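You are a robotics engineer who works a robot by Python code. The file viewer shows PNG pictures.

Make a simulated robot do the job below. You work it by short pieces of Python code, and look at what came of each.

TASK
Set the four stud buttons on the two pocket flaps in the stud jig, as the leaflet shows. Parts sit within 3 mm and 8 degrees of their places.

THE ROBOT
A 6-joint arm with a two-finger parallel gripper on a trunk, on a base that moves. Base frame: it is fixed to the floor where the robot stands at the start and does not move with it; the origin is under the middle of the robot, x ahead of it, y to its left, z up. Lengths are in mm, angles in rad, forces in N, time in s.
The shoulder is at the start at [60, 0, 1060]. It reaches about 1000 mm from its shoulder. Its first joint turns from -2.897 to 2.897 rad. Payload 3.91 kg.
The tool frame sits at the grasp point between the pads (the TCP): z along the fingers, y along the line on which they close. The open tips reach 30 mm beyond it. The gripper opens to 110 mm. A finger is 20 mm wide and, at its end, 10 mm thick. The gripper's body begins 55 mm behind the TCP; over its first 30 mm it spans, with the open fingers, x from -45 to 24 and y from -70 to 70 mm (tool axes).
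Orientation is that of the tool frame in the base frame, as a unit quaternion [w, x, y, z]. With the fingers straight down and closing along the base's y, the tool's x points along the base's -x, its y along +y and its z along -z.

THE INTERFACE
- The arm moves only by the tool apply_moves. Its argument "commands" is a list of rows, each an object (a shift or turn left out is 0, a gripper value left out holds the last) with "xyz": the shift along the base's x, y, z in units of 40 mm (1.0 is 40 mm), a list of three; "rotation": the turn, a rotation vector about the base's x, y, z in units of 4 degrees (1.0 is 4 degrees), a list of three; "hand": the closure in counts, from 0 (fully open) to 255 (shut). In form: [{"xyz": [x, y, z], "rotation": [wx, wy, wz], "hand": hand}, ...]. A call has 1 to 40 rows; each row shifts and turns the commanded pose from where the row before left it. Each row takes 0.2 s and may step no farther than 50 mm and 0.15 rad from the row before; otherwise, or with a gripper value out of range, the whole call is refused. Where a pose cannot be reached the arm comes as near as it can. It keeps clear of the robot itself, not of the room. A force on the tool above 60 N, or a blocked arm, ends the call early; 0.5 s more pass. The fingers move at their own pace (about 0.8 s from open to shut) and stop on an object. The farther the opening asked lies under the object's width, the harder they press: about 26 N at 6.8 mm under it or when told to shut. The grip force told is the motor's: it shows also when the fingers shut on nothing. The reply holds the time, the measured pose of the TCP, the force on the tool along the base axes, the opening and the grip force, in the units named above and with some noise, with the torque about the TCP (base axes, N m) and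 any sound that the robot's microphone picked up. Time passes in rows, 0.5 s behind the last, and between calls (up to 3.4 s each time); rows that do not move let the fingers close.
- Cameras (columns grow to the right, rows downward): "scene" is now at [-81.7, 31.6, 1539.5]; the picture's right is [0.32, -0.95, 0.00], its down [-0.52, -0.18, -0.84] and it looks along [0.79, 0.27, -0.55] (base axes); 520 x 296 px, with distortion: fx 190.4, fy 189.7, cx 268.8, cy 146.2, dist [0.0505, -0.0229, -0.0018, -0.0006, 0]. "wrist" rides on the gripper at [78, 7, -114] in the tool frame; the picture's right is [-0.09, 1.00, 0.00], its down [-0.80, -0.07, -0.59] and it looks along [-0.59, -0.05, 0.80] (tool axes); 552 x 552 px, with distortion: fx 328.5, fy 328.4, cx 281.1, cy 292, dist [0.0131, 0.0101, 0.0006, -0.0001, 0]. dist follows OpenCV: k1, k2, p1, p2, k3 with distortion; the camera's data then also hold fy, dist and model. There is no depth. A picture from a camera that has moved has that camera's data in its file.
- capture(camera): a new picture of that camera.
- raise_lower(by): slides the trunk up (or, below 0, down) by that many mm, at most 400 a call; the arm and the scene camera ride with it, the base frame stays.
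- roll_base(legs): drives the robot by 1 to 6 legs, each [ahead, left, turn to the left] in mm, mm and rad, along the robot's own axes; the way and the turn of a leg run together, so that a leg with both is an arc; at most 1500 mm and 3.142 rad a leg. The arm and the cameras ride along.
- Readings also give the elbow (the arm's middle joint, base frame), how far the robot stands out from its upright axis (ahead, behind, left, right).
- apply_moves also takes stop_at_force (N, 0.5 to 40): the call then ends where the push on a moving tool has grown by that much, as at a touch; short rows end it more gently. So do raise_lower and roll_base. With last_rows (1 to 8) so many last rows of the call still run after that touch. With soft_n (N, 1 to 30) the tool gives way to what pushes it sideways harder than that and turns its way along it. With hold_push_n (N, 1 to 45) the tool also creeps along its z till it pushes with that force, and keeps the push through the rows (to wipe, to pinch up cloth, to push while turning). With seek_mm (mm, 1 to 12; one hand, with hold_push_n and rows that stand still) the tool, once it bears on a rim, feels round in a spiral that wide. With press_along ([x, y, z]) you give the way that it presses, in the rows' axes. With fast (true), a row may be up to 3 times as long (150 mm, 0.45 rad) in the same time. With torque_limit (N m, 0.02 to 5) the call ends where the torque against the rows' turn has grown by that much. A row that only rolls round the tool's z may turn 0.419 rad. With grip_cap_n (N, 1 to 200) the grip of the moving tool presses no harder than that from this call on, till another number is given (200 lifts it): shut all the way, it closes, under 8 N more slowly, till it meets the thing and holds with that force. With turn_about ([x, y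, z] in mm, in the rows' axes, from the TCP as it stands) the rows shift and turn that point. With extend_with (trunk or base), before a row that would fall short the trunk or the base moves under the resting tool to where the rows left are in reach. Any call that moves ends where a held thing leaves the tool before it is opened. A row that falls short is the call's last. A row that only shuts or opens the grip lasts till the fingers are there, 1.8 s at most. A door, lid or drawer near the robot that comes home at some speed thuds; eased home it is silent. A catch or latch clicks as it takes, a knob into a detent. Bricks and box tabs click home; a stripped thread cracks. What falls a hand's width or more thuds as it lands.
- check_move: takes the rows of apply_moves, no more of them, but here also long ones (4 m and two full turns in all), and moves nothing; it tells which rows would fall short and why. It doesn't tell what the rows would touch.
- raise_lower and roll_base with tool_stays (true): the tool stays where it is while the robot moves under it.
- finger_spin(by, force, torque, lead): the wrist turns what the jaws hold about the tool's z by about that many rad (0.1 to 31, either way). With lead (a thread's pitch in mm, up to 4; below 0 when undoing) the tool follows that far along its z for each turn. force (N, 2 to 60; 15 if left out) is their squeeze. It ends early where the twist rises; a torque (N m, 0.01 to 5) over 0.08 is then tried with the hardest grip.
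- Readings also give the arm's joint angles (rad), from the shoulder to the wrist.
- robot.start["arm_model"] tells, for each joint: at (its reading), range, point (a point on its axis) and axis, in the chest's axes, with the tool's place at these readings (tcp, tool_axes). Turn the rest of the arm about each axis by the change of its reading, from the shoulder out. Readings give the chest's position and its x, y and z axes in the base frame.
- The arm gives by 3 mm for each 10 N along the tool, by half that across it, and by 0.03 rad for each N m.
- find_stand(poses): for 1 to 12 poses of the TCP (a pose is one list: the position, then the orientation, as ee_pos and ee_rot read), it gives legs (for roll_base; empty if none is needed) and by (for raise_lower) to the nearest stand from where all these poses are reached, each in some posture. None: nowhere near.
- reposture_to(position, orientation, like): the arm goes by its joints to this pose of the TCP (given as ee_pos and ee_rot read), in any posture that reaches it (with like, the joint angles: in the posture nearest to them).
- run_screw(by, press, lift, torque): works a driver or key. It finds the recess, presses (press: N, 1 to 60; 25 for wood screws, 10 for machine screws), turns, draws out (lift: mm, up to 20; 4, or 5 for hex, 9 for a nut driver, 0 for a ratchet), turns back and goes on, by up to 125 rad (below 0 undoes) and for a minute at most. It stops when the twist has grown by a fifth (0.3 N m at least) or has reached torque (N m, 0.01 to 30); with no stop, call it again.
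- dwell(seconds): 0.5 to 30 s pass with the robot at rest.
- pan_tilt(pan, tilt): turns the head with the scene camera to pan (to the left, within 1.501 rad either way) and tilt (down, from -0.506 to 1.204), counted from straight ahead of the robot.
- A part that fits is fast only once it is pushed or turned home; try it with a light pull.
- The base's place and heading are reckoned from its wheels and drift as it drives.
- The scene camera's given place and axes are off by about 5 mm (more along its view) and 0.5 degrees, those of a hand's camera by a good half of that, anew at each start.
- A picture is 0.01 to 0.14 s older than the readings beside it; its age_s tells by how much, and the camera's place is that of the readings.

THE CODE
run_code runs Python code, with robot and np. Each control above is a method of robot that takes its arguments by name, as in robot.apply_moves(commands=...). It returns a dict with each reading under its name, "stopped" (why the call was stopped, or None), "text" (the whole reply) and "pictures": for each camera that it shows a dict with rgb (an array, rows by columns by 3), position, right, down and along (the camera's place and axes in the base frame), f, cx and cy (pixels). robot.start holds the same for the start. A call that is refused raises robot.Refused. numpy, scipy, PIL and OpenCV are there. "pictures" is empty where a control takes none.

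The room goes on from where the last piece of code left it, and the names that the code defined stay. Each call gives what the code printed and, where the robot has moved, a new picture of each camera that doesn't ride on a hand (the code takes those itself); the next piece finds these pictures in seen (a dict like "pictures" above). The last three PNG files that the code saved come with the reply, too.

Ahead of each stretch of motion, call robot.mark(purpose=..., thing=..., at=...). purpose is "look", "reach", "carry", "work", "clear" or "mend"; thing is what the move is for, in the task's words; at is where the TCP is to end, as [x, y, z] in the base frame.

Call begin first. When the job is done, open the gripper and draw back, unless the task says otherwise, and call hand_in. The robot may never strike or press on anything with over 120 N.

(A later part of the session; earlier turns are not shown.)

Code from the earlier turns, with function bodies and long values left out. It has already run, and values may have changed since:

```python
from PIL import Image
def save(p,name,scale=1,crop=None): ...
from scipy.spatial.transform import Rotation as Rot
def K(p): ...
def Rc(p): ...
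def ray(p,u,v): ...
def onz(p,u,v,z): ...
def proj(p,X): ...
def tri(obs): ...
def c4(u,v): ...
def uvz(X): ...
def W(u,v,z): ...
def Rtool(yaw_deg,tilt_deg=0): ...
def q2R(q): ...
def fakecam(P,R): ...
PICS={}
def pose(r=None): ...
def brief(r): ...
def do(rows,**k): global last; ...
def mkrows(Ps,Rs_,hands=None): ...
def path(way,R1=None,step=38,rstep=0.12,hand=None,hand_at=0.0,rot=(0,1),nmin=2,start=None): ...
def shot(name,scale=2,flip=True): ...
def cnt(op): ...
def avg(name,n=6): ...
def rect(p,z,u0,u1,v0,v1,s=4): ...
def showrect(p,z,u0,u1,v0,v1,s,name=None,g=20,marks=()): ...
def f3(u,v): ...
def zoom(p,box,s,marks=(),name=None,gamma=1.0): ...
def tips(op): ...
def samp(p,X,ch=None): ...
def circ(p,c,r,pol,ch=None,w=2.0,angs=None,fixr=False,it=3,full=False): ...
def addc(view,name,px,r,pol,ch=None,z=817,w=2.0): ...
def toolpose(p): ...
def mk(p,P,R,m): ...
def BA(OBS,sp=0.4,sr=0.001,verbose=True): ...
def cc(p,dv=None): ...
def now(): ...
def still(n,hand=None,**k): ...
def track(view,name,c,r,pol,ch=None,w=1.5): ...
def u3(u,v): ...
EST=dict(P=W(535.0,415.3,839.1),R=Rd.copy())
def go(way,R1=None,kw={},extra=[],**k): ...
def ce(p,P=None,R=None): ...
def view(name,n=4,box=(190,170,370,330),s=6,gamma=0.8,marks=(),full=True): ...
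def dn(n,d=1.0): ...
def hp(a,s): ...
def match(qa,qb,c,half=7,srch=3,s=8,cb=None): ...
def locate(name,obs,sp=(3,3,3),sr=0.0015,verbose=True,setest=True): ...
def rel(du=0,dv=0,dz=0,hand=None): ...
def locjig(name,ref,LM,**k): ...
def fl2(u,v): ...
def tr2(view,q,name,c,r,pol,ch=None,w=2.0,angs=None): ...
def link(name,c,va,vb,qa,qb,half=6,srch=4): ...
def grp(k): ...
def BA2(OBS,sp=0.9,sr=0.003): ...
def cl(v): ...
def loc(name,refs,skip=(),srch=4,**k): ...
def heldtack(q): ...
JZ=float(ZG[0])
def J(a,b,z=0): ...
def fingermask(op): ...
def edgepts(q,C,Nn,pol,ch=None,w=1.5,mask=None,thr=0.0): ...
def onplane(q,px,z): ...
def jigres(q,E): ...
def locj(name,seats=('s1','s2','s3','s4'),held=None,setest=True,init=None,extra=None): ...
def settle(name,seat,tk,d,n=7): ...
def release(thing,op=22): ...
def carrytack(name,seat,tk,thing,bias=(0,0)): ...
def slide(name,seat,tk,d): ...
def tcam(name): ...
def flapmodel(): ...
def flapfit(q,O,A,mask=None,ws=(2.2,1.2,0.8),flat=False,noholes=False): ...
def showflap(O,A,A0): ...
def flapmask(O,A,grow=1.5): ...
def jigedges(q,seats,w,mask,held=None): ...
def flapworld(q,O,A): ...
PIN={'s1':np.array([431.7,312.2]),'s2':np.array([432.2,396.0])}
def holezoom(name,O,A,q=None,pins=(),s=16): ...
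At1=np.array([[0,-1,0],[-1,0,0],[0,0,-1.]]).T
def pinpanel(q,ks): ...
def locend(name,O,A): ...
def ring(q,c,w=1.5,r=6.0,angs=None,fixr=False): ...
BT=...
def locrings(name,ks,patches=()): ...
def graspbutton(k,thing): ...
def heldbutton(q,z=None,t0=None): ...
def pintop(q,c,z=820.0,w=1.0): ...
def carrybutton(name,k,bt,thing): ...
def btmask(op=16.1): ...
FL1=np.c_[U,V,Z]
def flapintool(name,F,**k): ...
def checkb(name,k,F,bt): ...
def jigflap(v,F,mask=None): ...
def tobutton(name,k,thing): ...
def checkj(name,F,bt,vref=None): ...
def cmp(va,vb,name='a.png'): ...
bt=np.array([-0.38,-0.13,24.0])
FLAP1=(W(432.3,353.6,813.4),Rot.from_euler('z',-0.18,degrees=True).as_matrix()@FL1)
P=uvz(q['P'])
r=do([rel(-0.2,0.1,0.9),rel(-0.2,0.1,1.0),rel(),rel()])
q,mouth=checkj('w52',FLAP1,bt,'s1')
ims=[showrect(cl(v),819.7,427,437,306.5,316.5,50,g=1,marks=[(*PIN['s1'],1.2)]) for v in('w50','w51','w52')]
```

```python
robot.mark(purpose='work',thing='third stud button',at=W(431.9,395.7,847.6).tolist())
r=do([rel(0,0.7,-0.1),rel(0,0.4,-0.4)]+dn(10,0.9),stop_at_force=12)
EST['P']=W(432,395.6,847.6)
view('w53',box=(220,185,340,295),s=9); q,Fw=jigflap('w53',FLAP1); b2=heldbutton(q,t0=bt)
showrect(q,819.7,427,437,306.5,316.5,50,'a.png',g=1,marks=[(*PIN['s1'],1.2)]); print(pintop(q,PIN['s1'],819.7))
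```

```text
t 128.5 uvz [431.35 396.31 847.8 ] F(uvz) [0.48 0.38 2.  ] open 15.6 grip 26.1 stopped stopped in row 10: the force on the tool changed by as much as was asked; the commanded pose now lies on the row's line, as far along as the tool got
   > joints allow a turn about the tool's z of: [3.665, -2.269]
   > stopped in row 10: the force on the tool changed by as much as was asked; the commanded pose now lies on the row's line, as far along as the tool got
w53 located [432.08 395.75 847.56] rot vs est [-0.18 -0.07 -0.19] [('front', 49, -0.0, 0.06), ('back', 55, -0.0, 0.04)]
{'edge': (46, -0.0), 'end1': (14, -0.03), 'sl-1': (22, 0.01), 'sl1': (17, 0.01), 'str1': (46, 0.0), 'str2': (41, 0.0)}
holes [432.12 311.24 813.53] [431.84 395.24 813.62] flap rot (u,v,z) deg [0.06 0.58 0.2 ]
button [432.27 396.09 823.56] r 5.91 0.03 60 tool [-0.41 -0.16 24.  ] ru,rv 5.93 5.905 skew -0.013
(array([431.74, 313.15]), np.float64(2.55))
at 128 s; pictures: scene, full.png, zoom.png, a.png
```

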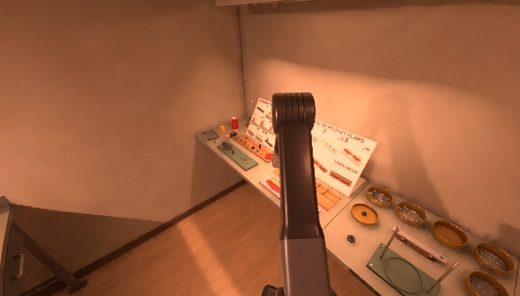

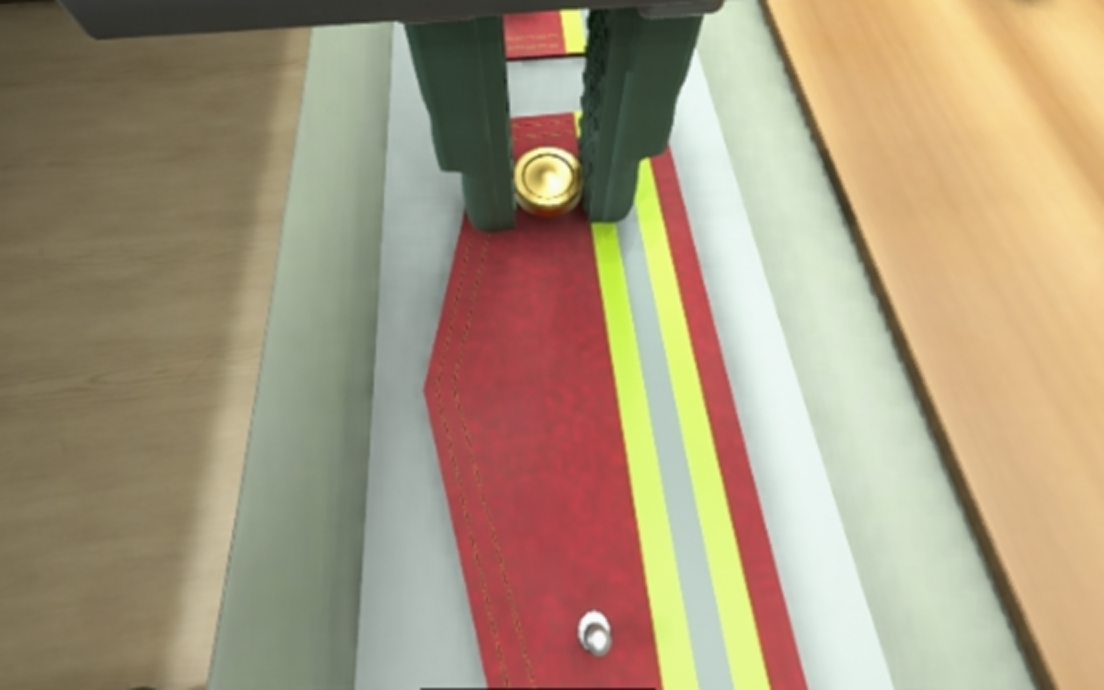

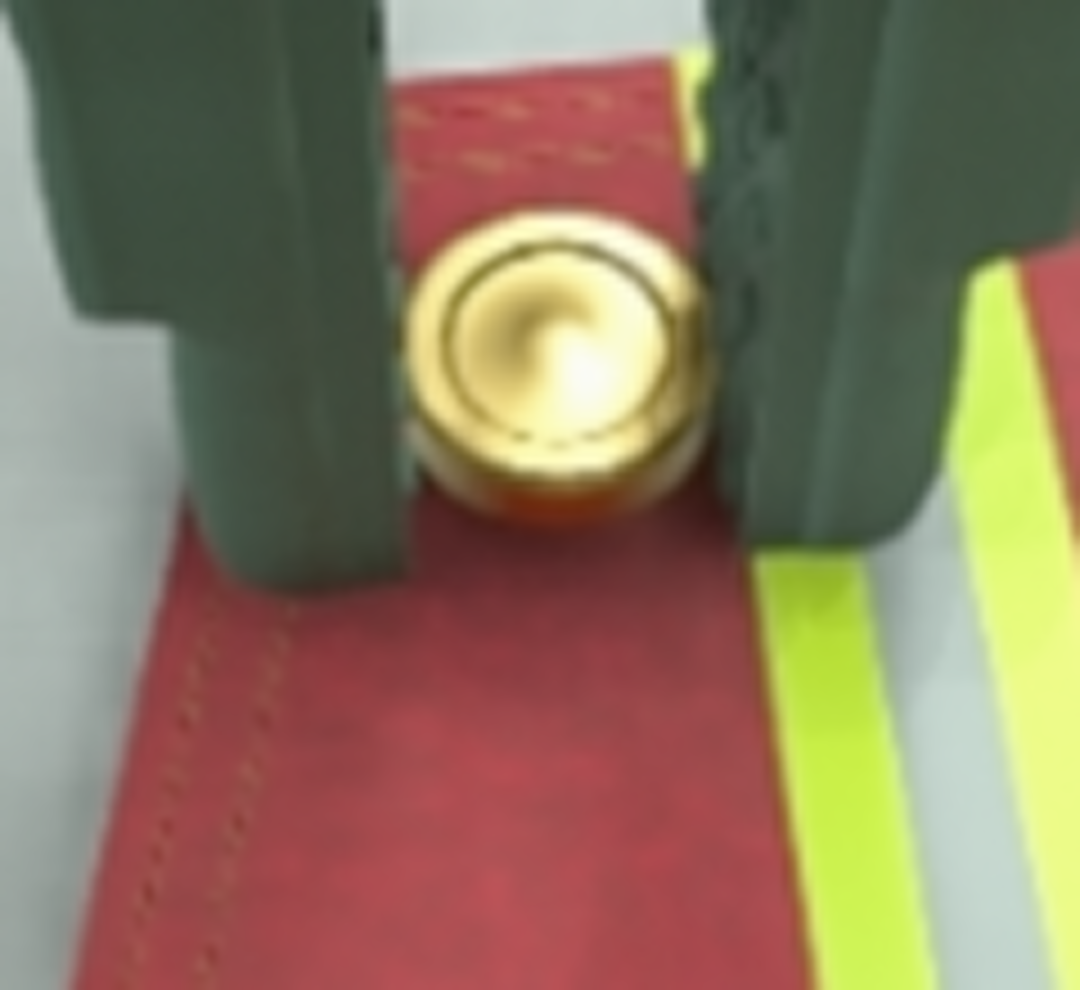

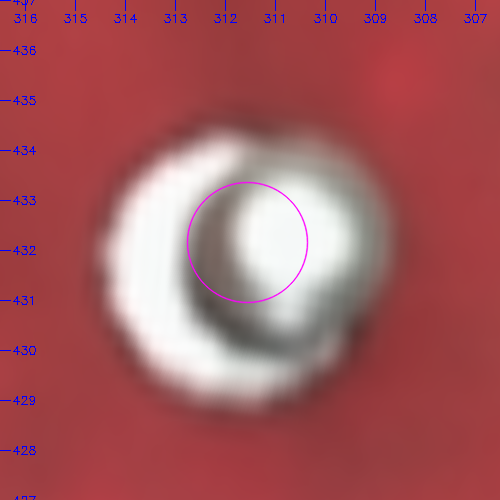

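```python
EST['P']=EST['P']+W(0,0.9,0)
release('third stud button',29)
view('w54',box=(220,185,340,295),s=9,full=False); q,Fw=jigflap('w54',FLAP1)
showrect(q,819.7,427,437,306.5,316.5,50,'a.png',g=1,marks=[(*PIN['s1'],1.2)]); print('button',ring(q,(432.2,396.9,823.4),1.5))
F54=Fw
q=tobutton('w55','b1','fourth stud button'); e0=EST['P'].copy()
```

```text
t 129.2 uvz [432.76 396.86 846.7 ] F(uvz) [0.09 0.05 0.9 ] open 28.6 grip 0.1 stopped None
   > mean force: [-0.16, 0.32, 0.73]
   > joints allow a turn about the tool's z of: [3.665, -2.269]
w54 located [432.6  396.15 846.73] rot vs est [-0.2   0.04 -0.17] [('front', 43, -0.0, 0.06), ('back', 49, -0.0, 0.04)]
{'edge': (45, -0.0), 'end1': (19, 0.0), 'sl-1': (22, -0.0), 'sl1': (15, 0.01), 'str1': (42, 0.0), 'str2': (51, 0.0)}
holes [432.15 312.22 813.51] [431.8  396.22 813.78] flap rot (u,v,z) deg [0.18 0.67 0.24]
button (array([432.55, 396.98, 823.4 ]), np.float64(5.921951247897568), np.float64(0.04877717845618612), np.int64(60))
t 131.0 uvz [596.37 467.2  859.2 ] F(uvz) [ 0.86 -0.32  0.  ] open 28.6 grip 0.1 stopped None
   > joints allow a turn about the tool's z of: [3.665, -2.094]
   est [597.05 467.2  857.  ] cam-TCP [596.12 467.69 858.47] rot err [-0.13  0.13  0.03] 7 rows [1.0, 1.7, -0.003]
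at 131 s; pictures: scene, a.png, full.png, zoom.png
```

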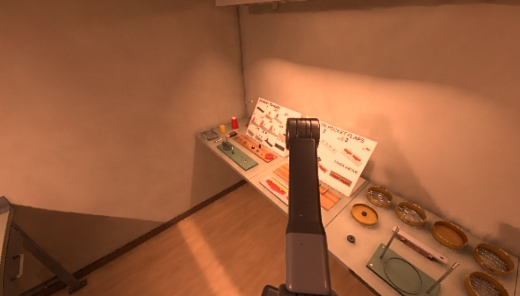

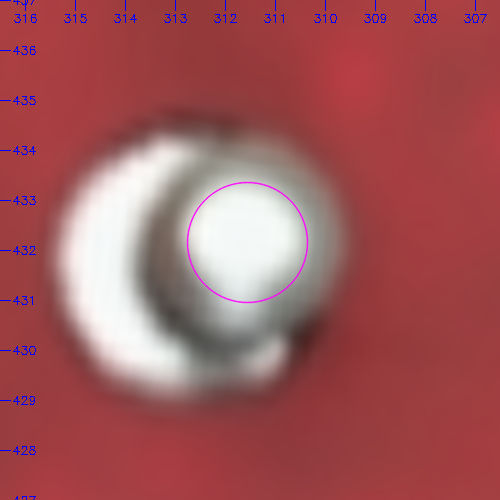

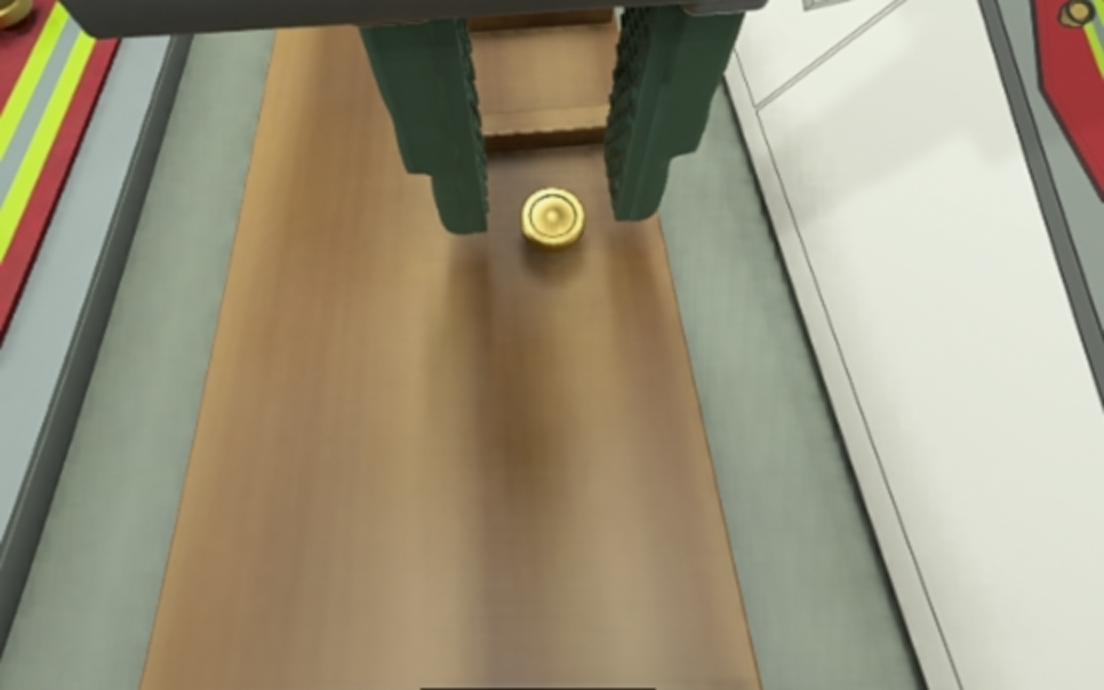

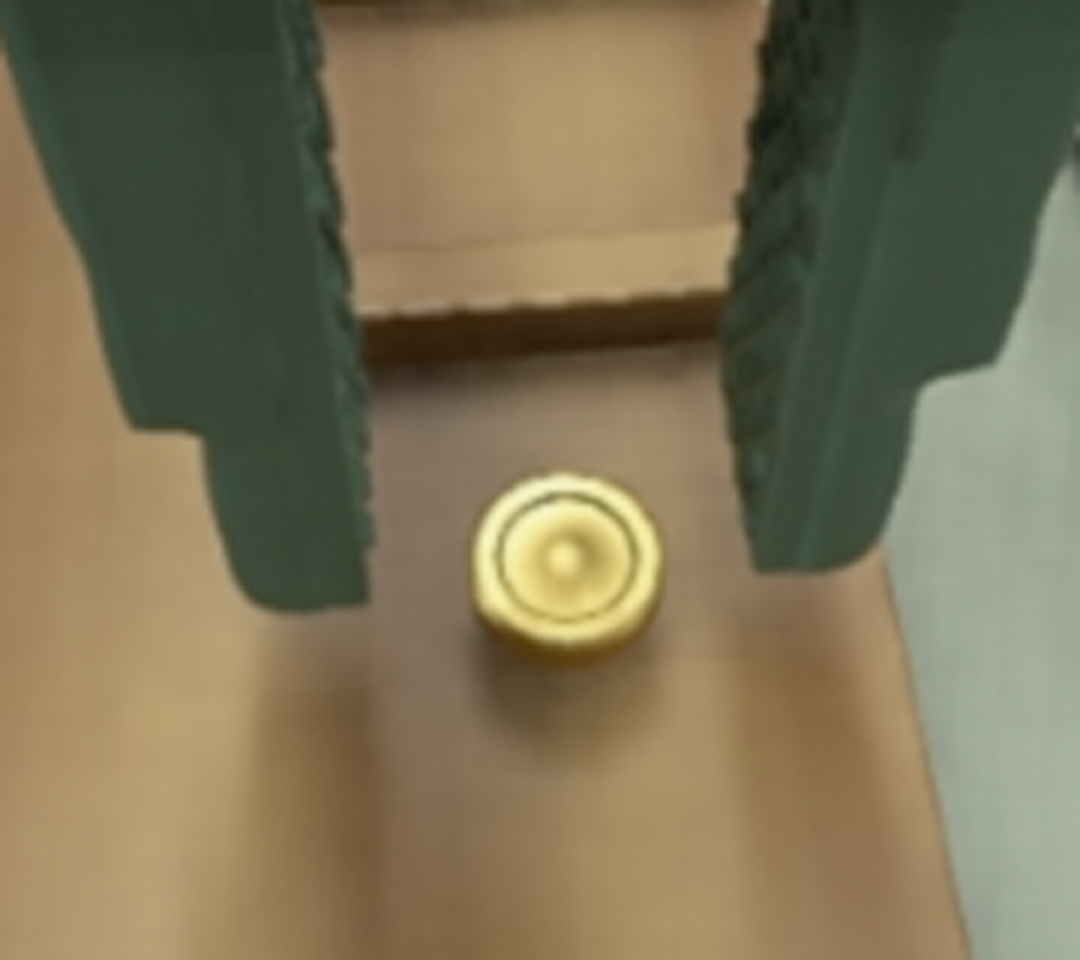

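```python
def boardw(q):
    v0=uvz(q['P'])[1]; vs=np.arange(v0-80,v0-20,2.); out=[]
    for u,pol in((511.1,1),(625.2,-1)):
        px,_=edgepts(q,np.c_[np.full(len(vs),u),vs,np.full(len(vs),805.15)],np.tile([1.,0],(len(vs),1)),pol,(1,0,-1),3,None,3); out.append(np.median(onplane(q,px,805.15)[:,0]))
    return out[1]-out[0]
for v in('w36','w37','w42','w43','w48','w49'): print(v,round(boardw(cl(v)),2))
def zfromboard(name,W0):
    p=PICS[name]; Pm,Rm=toolpose(p); R=Rot.from_matrix([Rm,p['estR']]).mean().as_matrix(); P=0.5*(Pm+p['estP']); q=ce(p,P,R)
    H=q['position'][2]-805.15; P=P+[0,0,H*(W0/boardw(q)-1)]; p['locP'],p['locR']=P,R; print(name,'z',P[2]); return cl(name)
W0=np.mean([boardw(cl(v)) for v in('w36','w37','w42','w43','w48','w49')])
q=zfromboard('w55',W0); c=ring(q,BT['b1'],2.0,5.9,fixr=True)[0]; Pl=q['P']+W(*(BT['b1']-c)); print(uvz(Pl))
EST['P']=0.7*Pl+0.3*(e0+[0,0,1.0])
graspbutton('b1','fourth stud button'); e0=EST['P'].copy()
view('w56',box=(230,195,330,285),s=11,full=False); q=zfromboard('w56',W0); bt=heldbutton(q)
```

```text
w36 115.45
w37 115.5
w42 115.6
w43 115.8
w48 115.55
w49 115.55
w55 z 858.1291678786868
[595.61 467.82 858.13]
t 132.8 uvz [596.8  467.67 839.5 ] F(uvz) [0.31 0.06 0.2 ] open 15.9 grip 26.2 stopped None
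   > mean force: [0.25, 0.06, 0.11]
   > joints allow a turn about the tool's z of: [3.665, -2.094]
   est [597.05 467.2  840.3 ] cam-TCP [597.98 466.67 839.89] rot err [-0.25  0.02 -0.17] 7 rows [1.0, 1.7, -0.003]
w56 z 839.8733590160799
button [597.7  467.13 815.1 ] r 5.93 0.05 60 tool [-0.25 -0.16 24.77] ru,rv 5.92 5.934 skew -0.006
at 133 s; pictures: scene, zoom.png
```

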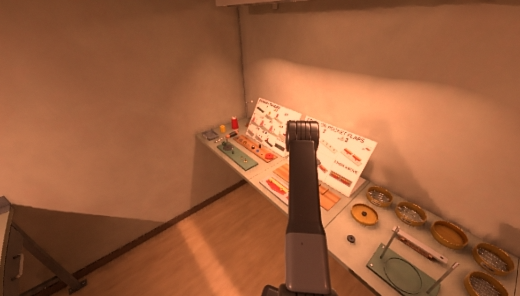

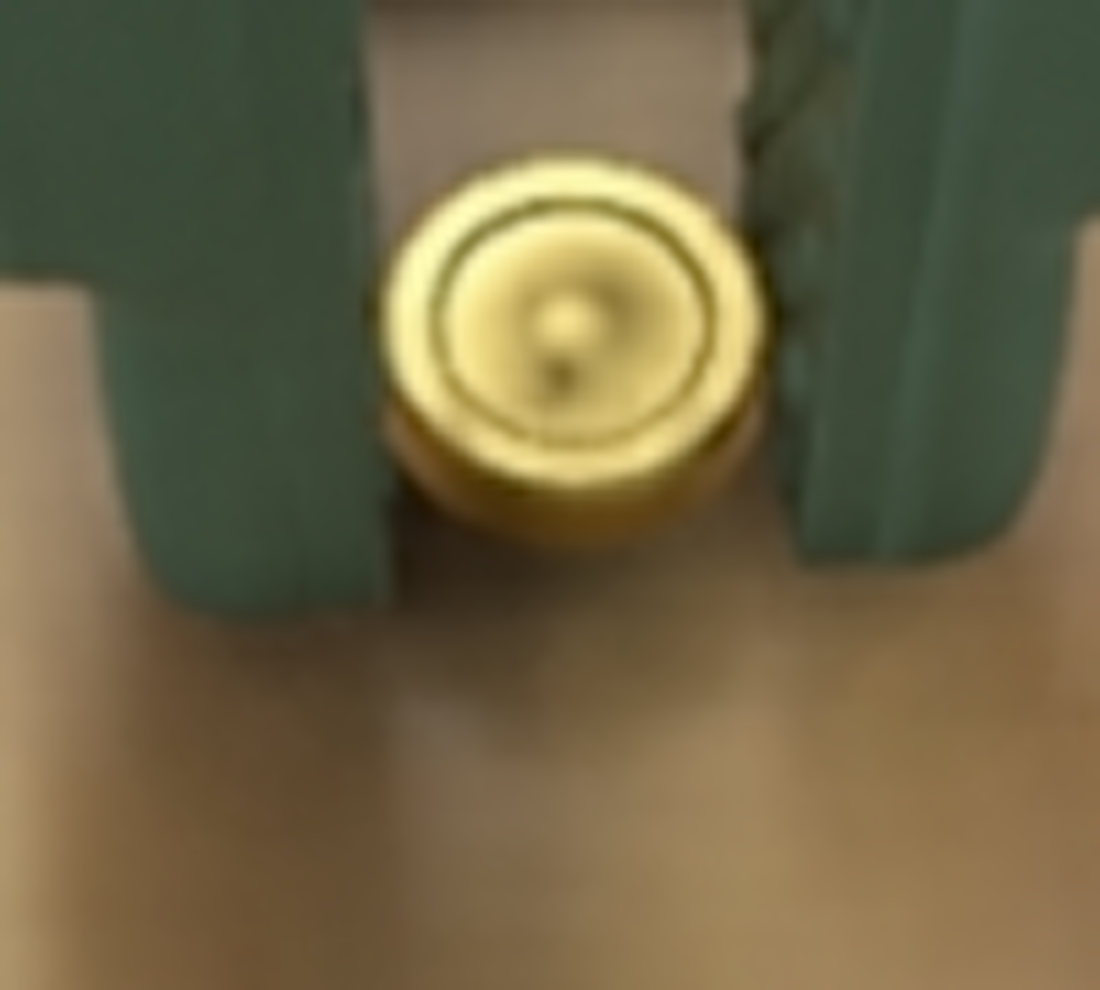

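```python
bt=np.array([-0.13,-0.15,24.55])
EST['P']=0.6*q['P']+0.4*e0
FLAP1=(W(431.98,354.22,813.4),Rot.from_euler('z',0.24,degrees=True).as_matrix()@FL1); PIN['s1']=np.array([432.25,311.65])
carrybutton('w57','s1',bt,'fourth stud button'); e0=EST['P'].copy()
q=flapintool('w57',FLAP1); bt2=heldbutton(q,t0=bt)
mouth=uvz(q['P']+q['R']@(bt2+[0,0,10])); print('mouth',mouth,'pin-mouth',PIN['s1']-mouth[:2], 'dead reckoning off by',uvz(q['P']-e0))
qj,Fw=jigflap('w57',FLAP1); print(uvz(qj['P']+qj['R']@(bt2+[0,0,10])))
for c in((469.9,272.1,812.6),(402.0,272.2,812.6)):
    c=np.array(c); print(match(cl('w20'),qj,c,6,3)[0]-c)
```

```text
t 135.5 uvz [432.55 310.2  857.4 ] F(uvz) [ 0.68 -0.19 -0.5 ] open 15.9 grip 26.8 stopped None
   > joints allow a turn about the tool's z of: [3.665, -2.094]
   est [432.1  311.52 857.35] cam-TCP [432.57 310.81 857.38] rot err [-0.23 -0.05 -0.1 ] 11 rows [1.0, 1.7, -0.003]
{'edge': (13, -0.01), 'end-1': (19, 0.0), 'sl-1': (9, 0.0), 'str1': (13, -0.01), 'str2': (26, 0.0)}
flap origin [-43.15   0.97  43.92] rot (about a,b,up) deg [-0.01  0.48  0.56]
located by flap [432.34 311.05 857.32] rot vs est [ 0.01 -0.48 -0.12]
button [432.71 311.16 832.77] r 5.94 0.05 60 tool [-0.1  -0.16 24.55] ru,rv 5.949 5.927 skew -0.001
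mouth [432.8  311.16 822.77] pin-mouth [-0.55  0.49] dead reckoning off by [ 0.24 -0.47 -0.03]
w57 located [432.53 311.17 857.51] rot vs est [-0.07 -0.08 -0.04] [('front', 27, -0.01, 0.08), ('back', 27, 0.0, 0.06)]
{'edge': (13, -0.01), 'end-1': (19, -0.0), 'sl-1': (9, 0.0), 'str1': (13, -0.04), 'str2': (26, 0.0)}
holes [432.03 312.22 813.65] [431.59 396.22 813.32] flap rot (u,v,z) deg [-0.23  0.51  0.3 ]
[432.74 311.22 822.96]
[ 0.61 -0.31  0.  ]
[ 0.37 -0.82  0.  ]
at 135 s; pictures: scene, full.png, zoom.png
```

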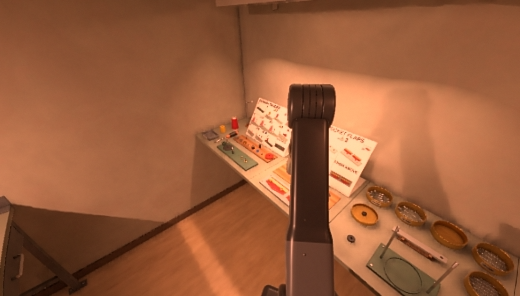

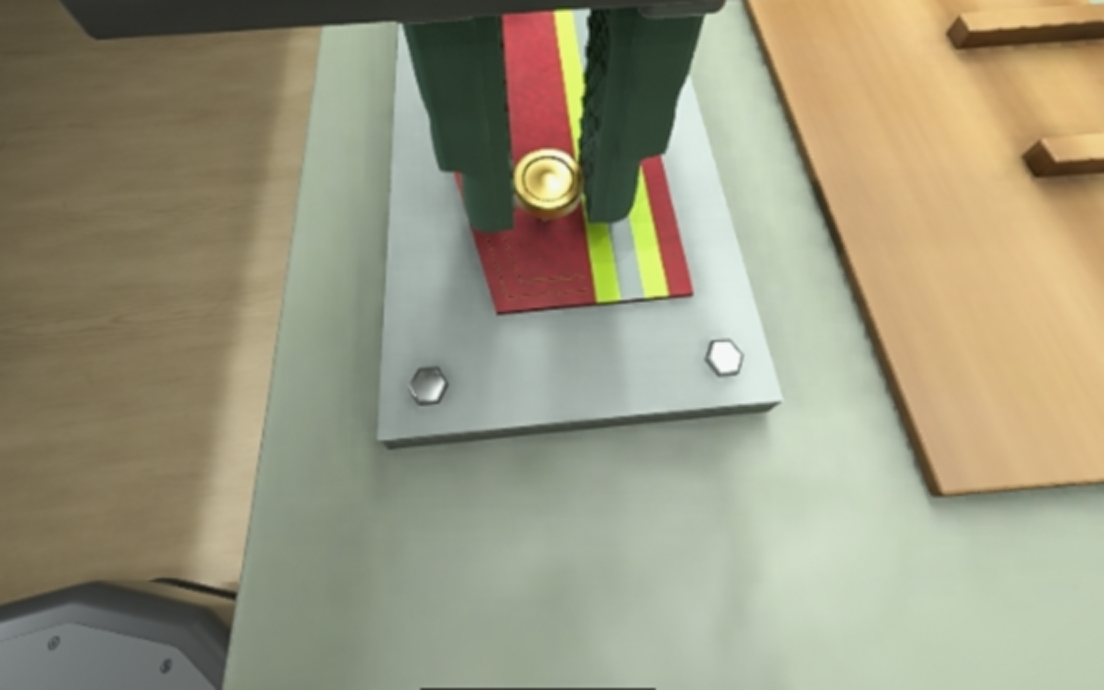

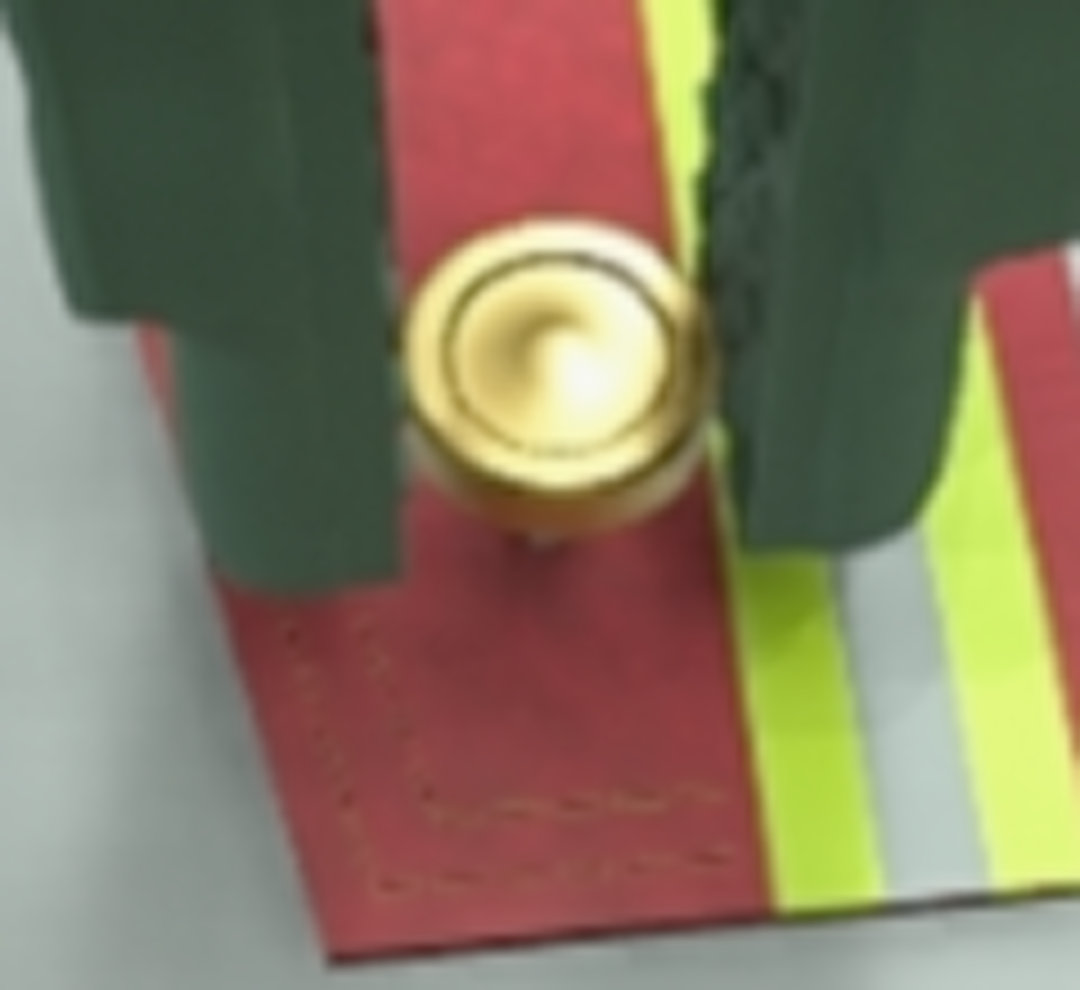

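```python
P=uvz(qj['P'])
r=do([rel(-0.3,0.25,-0.5),rel(-0.2,0.15,-0.7)]+dn(16,0.8),stop_at_force=10)
EST['P']=W(P[0]-0.5,P[1]+0.4,uvz(r['ee_pos'])[2])
BOLT=[np.array([470.5,271.8,812.6]),np.array([402.4,271.4,812.6])]
def checkbolt(name,bt):
    view(name,box=(220,185,340,295),s=9); q,Fw=jigflap(name,FLAP1)
    dv=-np.mean([(match(cl('w57'),q,c,6,3)[0]-c)[1] for c in BOLT]); PICS[name]['locP']=q['P']+W(0,dv,0); q=cl(name); EST['P']=q['P'].copy(); print('dv',round(dv,2))
    b2=heldbutton(q,t0=bt); mouth=uvz(q['P']+q['R']@(b2+[0,0,10])); print('mouth',mouth,'gap to flap',round(mouth[2]-813.5,2))
    O,A=flapfit(tcam(name),q['R'].T@(FLAP1[0]-q['P']),At1,btmask(PICS[name]['open']),noholes=True); print('flap end in tool',O-67.5*A[:,1]); return q,mouth
q,mouth=checkbolt('w58',bt)
```

```text
t 139.6 uvz [431.47 312.34 848.1 ] F(uvz) [1.13 0.85 1.5 ] open 15.9 grip 25.5 stopped stopped in row 18: the force on the tool changed by as much as was asked; the commanded pose now lies on the row's line, as far along as the tool got
   > joints allow a turn about the tool's z of: [3.665, -2.094]
   > heard: snap
   > stopped in row 18: the force on the tool changed by as much as was asked; the commanded pose now lies on the row's line, as far along as the tool got
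w58 located [432.44 312.1  848.03] rot vs est [-0.1  -0.07 -0.15] [('front', 27, -0.0, 0.07), ('back', 28, 0.0, 0.04)]
{'edge': (10, -0.02), 'end-1': (19, -0.0), 'sl-1': (7, 0.0), 'str1': (11, -0.0), 'str2': (17, 0.01)}
holes [432.19 311.96 814.03] [431.69 395.95 814.39] flap rot (u,v,z) deg [0.25 0.45 0.34]
dv 0.36
button [432.63 312.52 823.48] r 5.93 0.04 60 tool [-0.1  -0.16 24.55] ru,rv 5.939 5.922 skew -0.011
mouth [432.64 312.5  813.48] gap to flap -0.02
{'edge': (10, -0.02), 'end-1': (19, -0.0), 'sl-1': (7, 0.0), 'str1': (11, -0.0), 'str2': (17, 0.0)}
flap end in tool [25.57 -0.02 34.21]
at 140 s; pictures: scene, full.png, zoom.png
```

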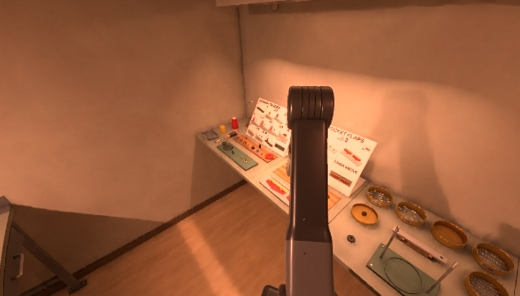

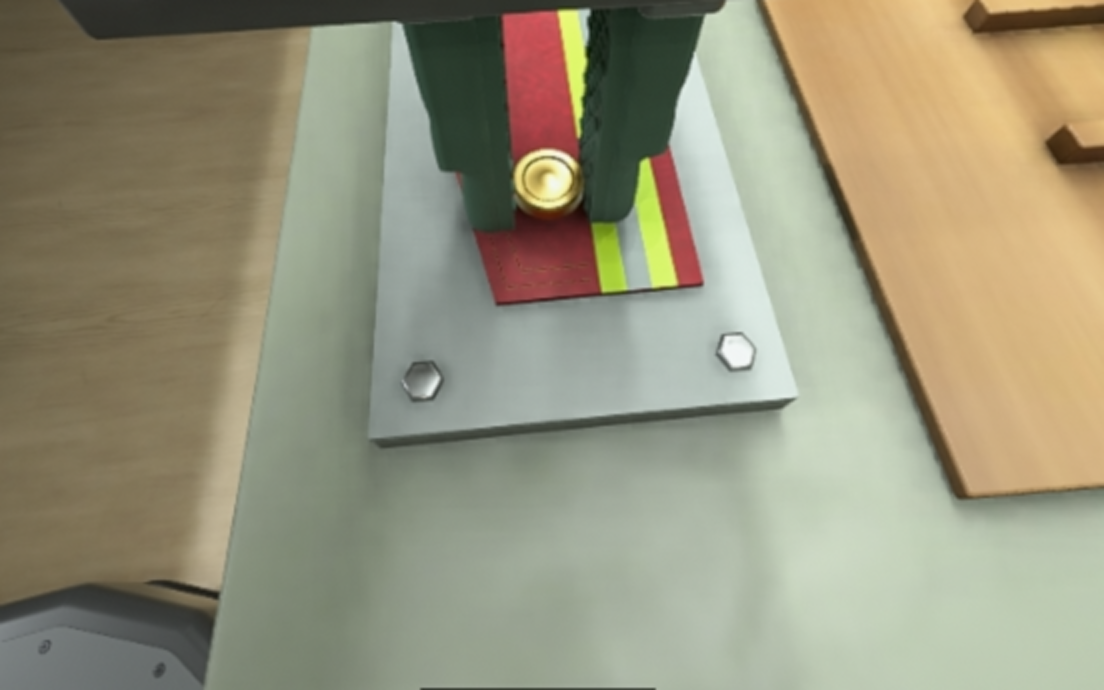

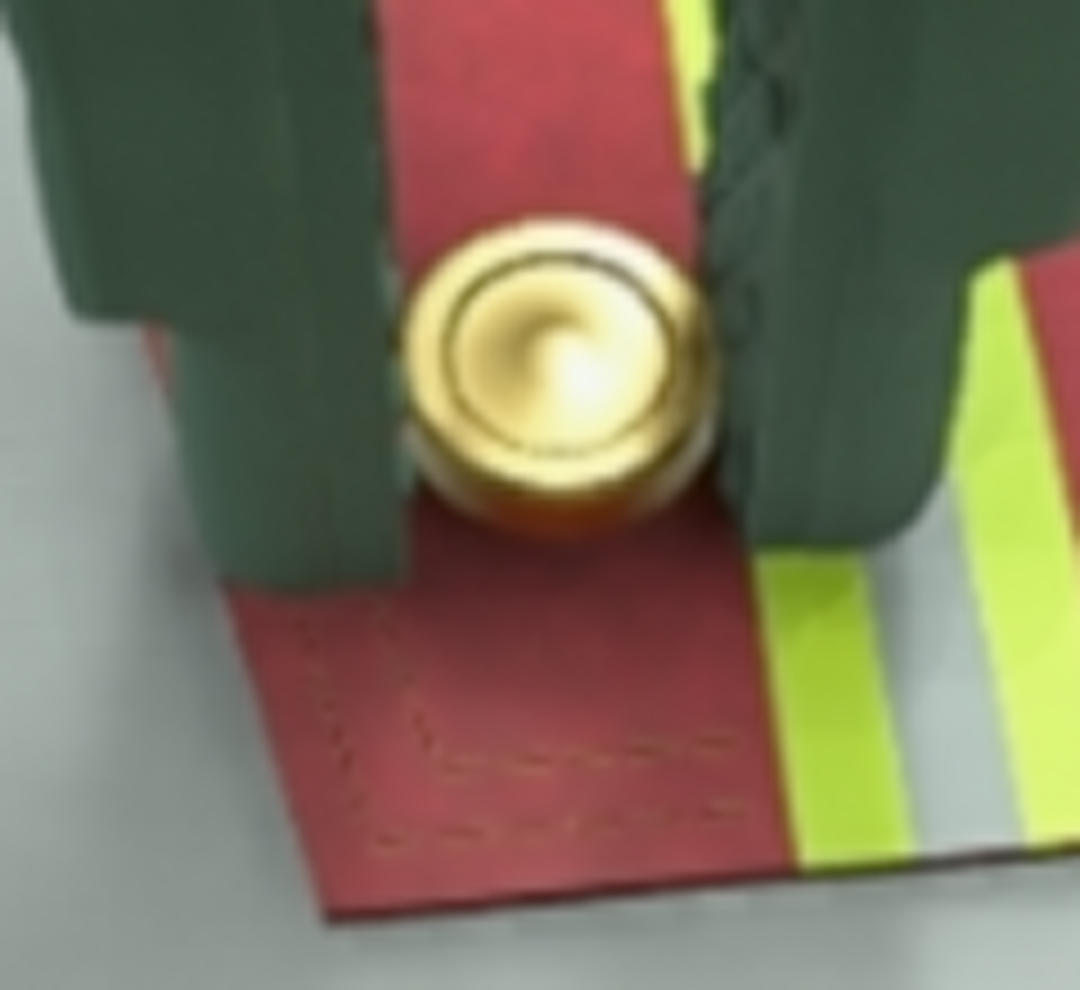

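```python
robot.mark(purpose='work',thing='fourth stud button',at=(EST['P']+[0,0,1.4]).tolist())
r=do([rel(-0.2,0,0.8),rel(-0.1,0,0.8),rel(),rel()])
EST['P']=EST['P']+W(-0.3,0,1.4)
q,mouth=checkbolt('w59',bt); cmp('w58','w59')
```

```text
t 140.4 uvz [430.55 311.95 849.4 ] F(uvz) [-0.07  0.53 -0.9 ] open 15.9 grip 26.1 stopped None
   > mean force: [-0.06, 0.17, -0.46]
   > joints allow a turn about the tool's z of: [3.665, -2.094]
w59 located [432.14 312.51 849.61] rot vs est [-0.12 -0.01 -0.17] [('front', 27, 0.0, 0.07), ('back', 28, -0.01, 0.05)]
{'edge': (11, -0.01), 'end-1': (19, -0.0), 'sl-1': (7, 0.01), 'str1': (11, 0.0), 'str2': (18, 0.0)}
holes [431.93 312.21 815.32] [431.61 396.2  814.86] flap rot (u,v,z) deg [-0.32  0.67  0.22]
dv -0.19
button [432.3  312.37 825.05] r 5.93 0.04 60 tool [-0.1  -0.15 24.55] ru,rv 5.935 5.917 skew -0.013
mouth [432.3  312.35 815.05] gap to flap 1.55
{'edge': (11, -0.01), 'end-1': (19, -0.0), 'sl-1': (7, -0.0), 'str1': (11, 0.0), 'str2': (18, 0.0)}
flap end in tool [25.73 -0.05 34.19]
at 140 s; pictures: scene, full.png, zoom.png, a.png
```

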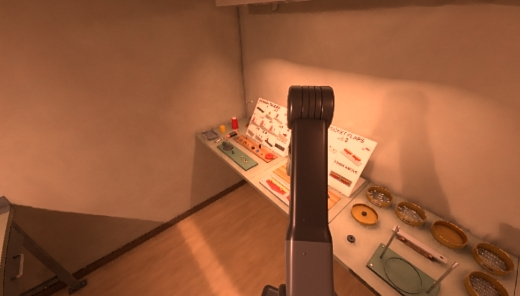

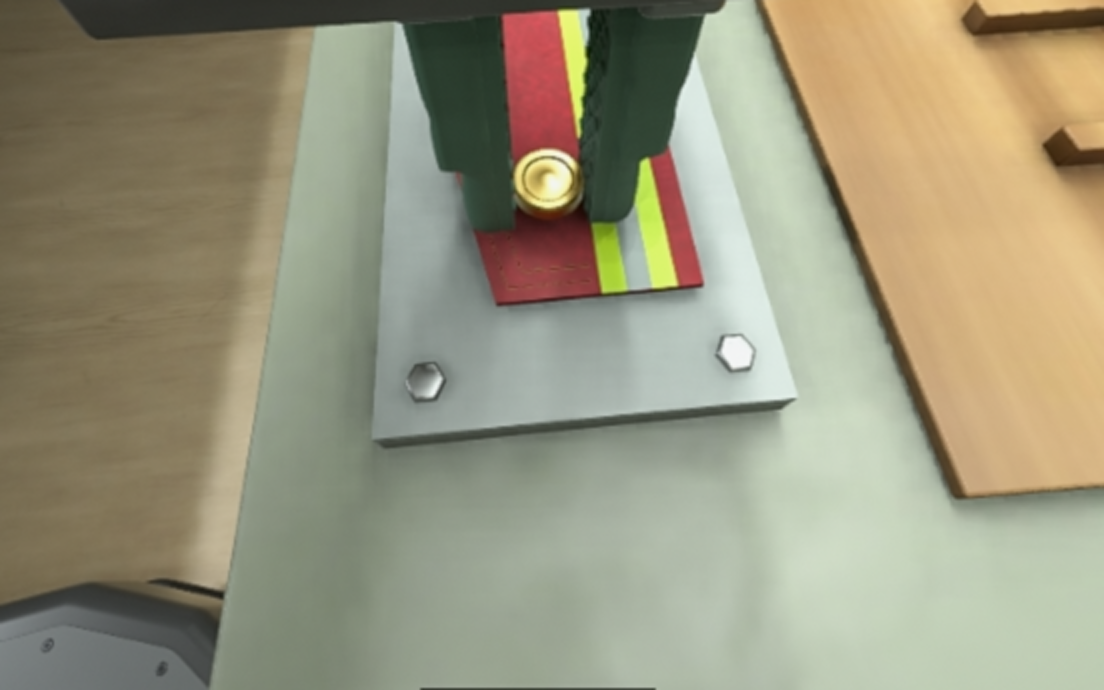

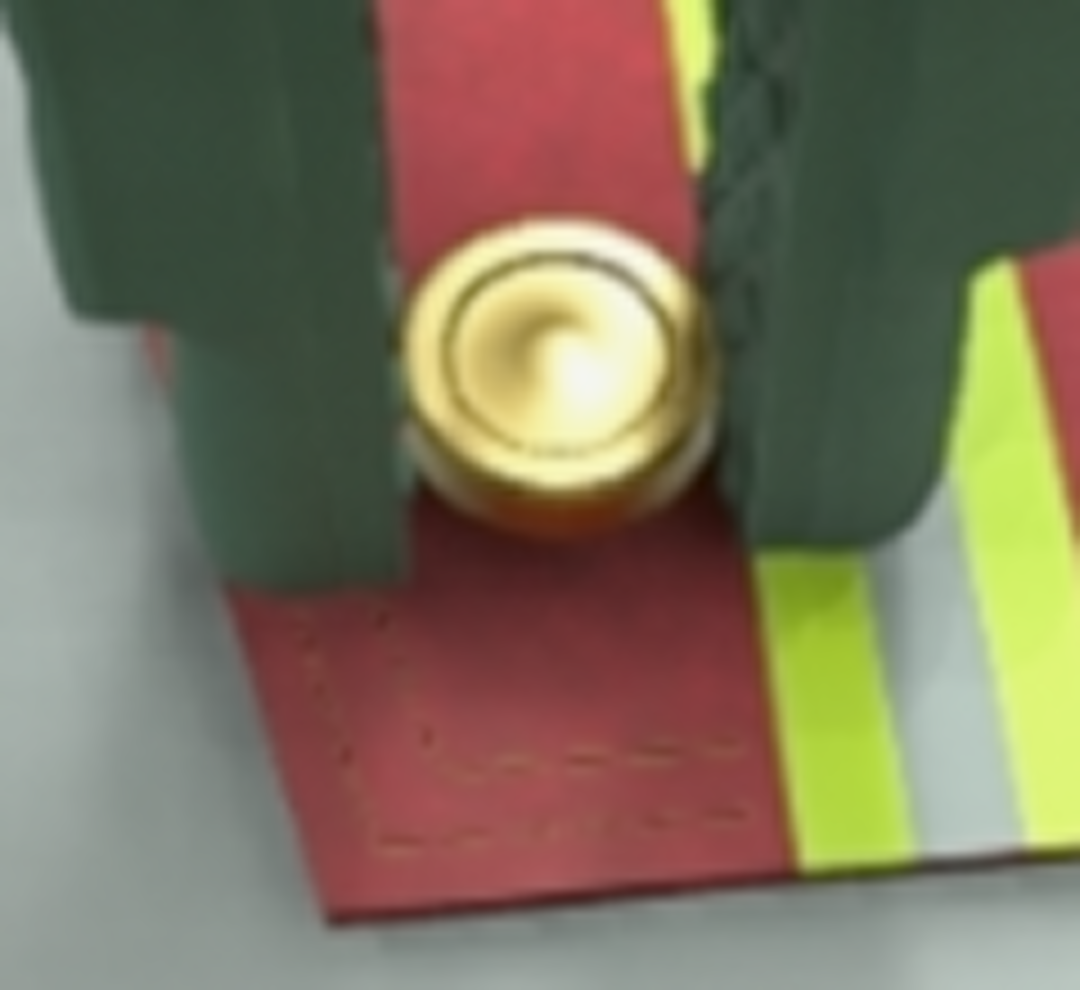

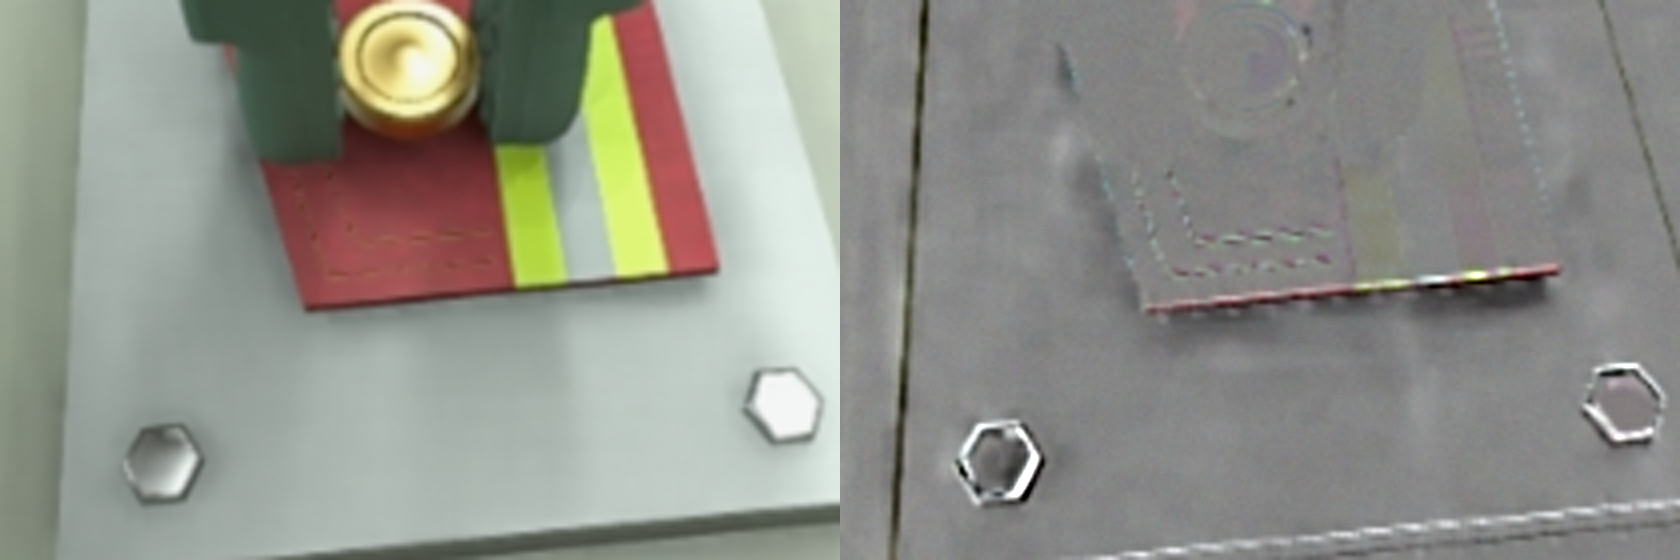

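```python
robot.mark(purpose='work',thing='fourth stud button',at=W(431.9,312.2,848).tolist())
r=do([rel(-0.25,-0.1,-0.5)]+dn(10,0.9),stop_at_force=12)
EST['P']=W(431.9,312.2,848)
q,mouth=checkbolt('w60',bt)
```

```text
t 142.8 uvz [431.19 312.64 848.4 ] F(uvz) [0.88 0.26 2.1 ] open 15.9 grip 26.2 stopped stopped in row 9: the force on the tool changed by as much as was asked; the commanded pose now lies on the row's line, as far along as the tool got
   > joints allow a turn about the tool's z of: [3.665, -2.094]
   > stopped in row 9: the force on the tool changed by as much as was asked; the commanded pose now lies on the row's line, as far along as the tool got
w60 located [431.93 312.16 847.9 ] rot vs est [-0.1  -0.06 -0.18] [('front', 26, 0.0, 0.07), ('back', 28, -0.0, 0.05)]
{'edge': (11, -0.0), 'end-1': (19, -0.0), 'sl-1': (7, 0.01), 'str1': (11, -0.0), 'str2': (18, 0.0)}
holes [431.39 311.77 813.54] [431.54 395.76 814.09] flap rot (u,v,z) deg [ 0.37  0.32 -0.1 ]
dv 0.27
button [432.14 312.54 823.35] r 5.95 0.05 60 tool [-0.15 -0.19 24.55] ru,rv 5.954 5.935 skew -0.011
mouth [432.15 312.52 813.35] gap to flap -0.15
{'edge': (11, -0.0), 'end-1': (19, -0.0), 'sl-1': (7, 0.01), 'str1': (11, -0.0), 'str2': (18, 0.01)}
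flap end in tool [25.84  0.45 34.56]
at 143 s; pictures: scene, full.png, zoom.png
```

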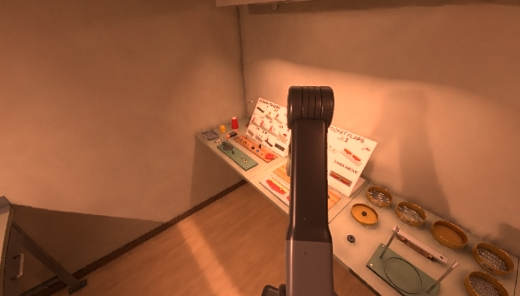

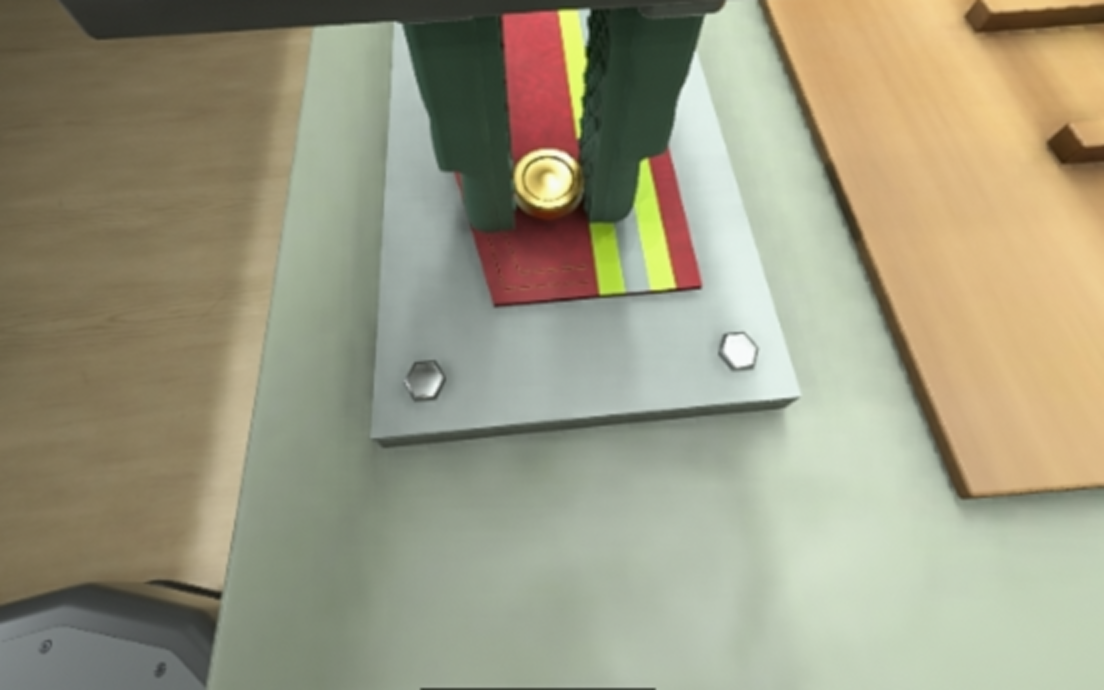

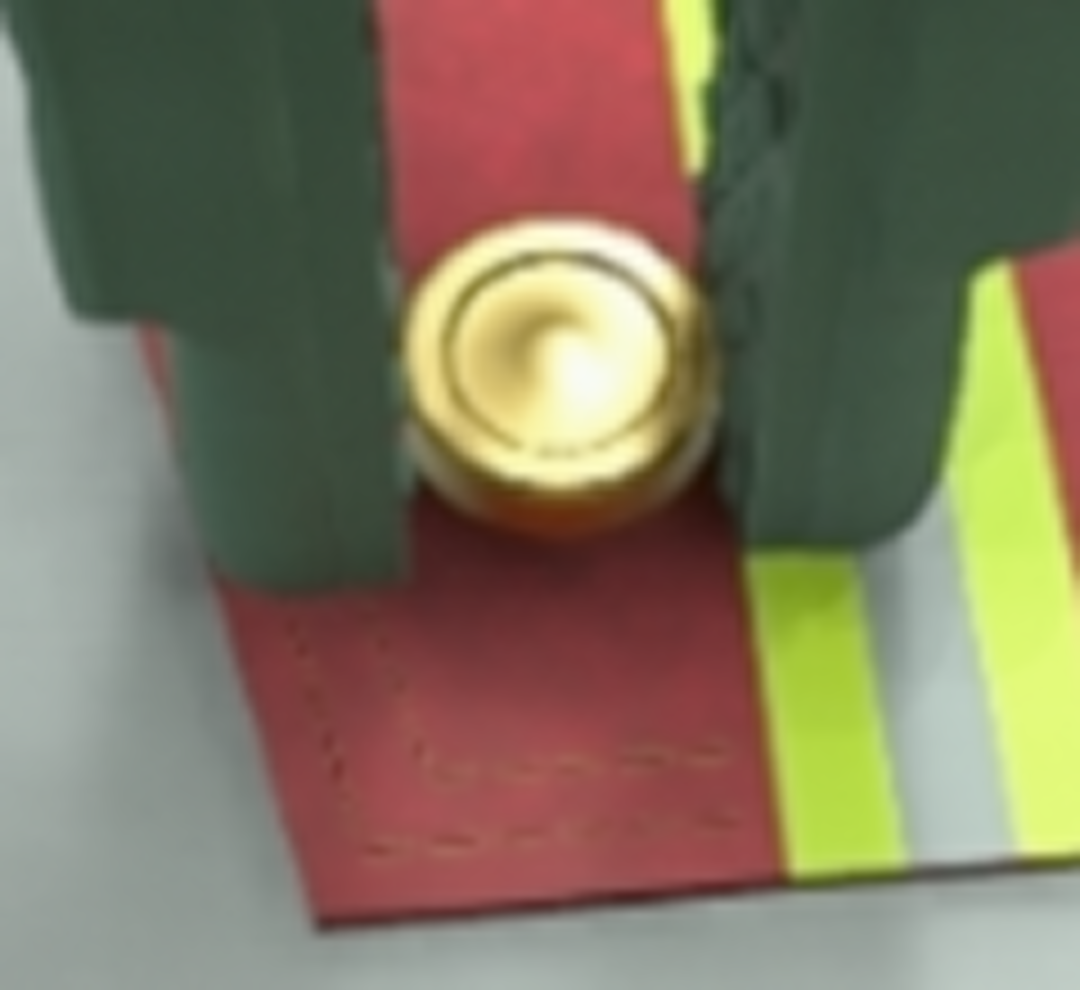

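```python
P=uvz(EST['P']); robot.mark(purpose='clear',thing='fourth stud button',at=W(428,383,1025).tolist())
r=do([rel(0,0,0.5,hand=cnt(30)),rel(hand=cnt(30))])
go([(P[0],P[1],900),(430,345,975),(428,383,1025)],step=40,hand=0,hand_at=0.3)
view('w61',n=8,box=(190,0,370,335),s=4)
p=PICS['w61']; Pm,Rm=toolpose(p); q=ce(p,0.5*(Pm+p['estP']),Rot.from_matrix([Rm,p['estR']]).mean().as_matrix())
showrect(q,813.4,380,495,255,610,4,'a.png');
```

```text
t 143.6 uvz [431.57 310.11 847.8 ] F(uvz) [-0.42 -0.69  0.  ] open 30.0 grip 0.1 stopped None
   > joints allow a turn about the tool's z of: [3.665, -2.094]
t 145.4 uvz [ 425.91  383.23 1025.1 ] F(uvz) [ 0.85 -0.1   0.3 ] open 109.9 grip 0.0 stopped None
   > joints allow a turn about the tool's z of: [3.665, -2.269]
   est [ 428.  383. 1025.] cam-TCP [ 427.48  381.86 1025.17] rot err [-0.36  0.03 -0.15] 7 rows [1.0, 1.7, -0.003]
at 145 s; pictures: scene, full.png, zoom.png, a.png
```

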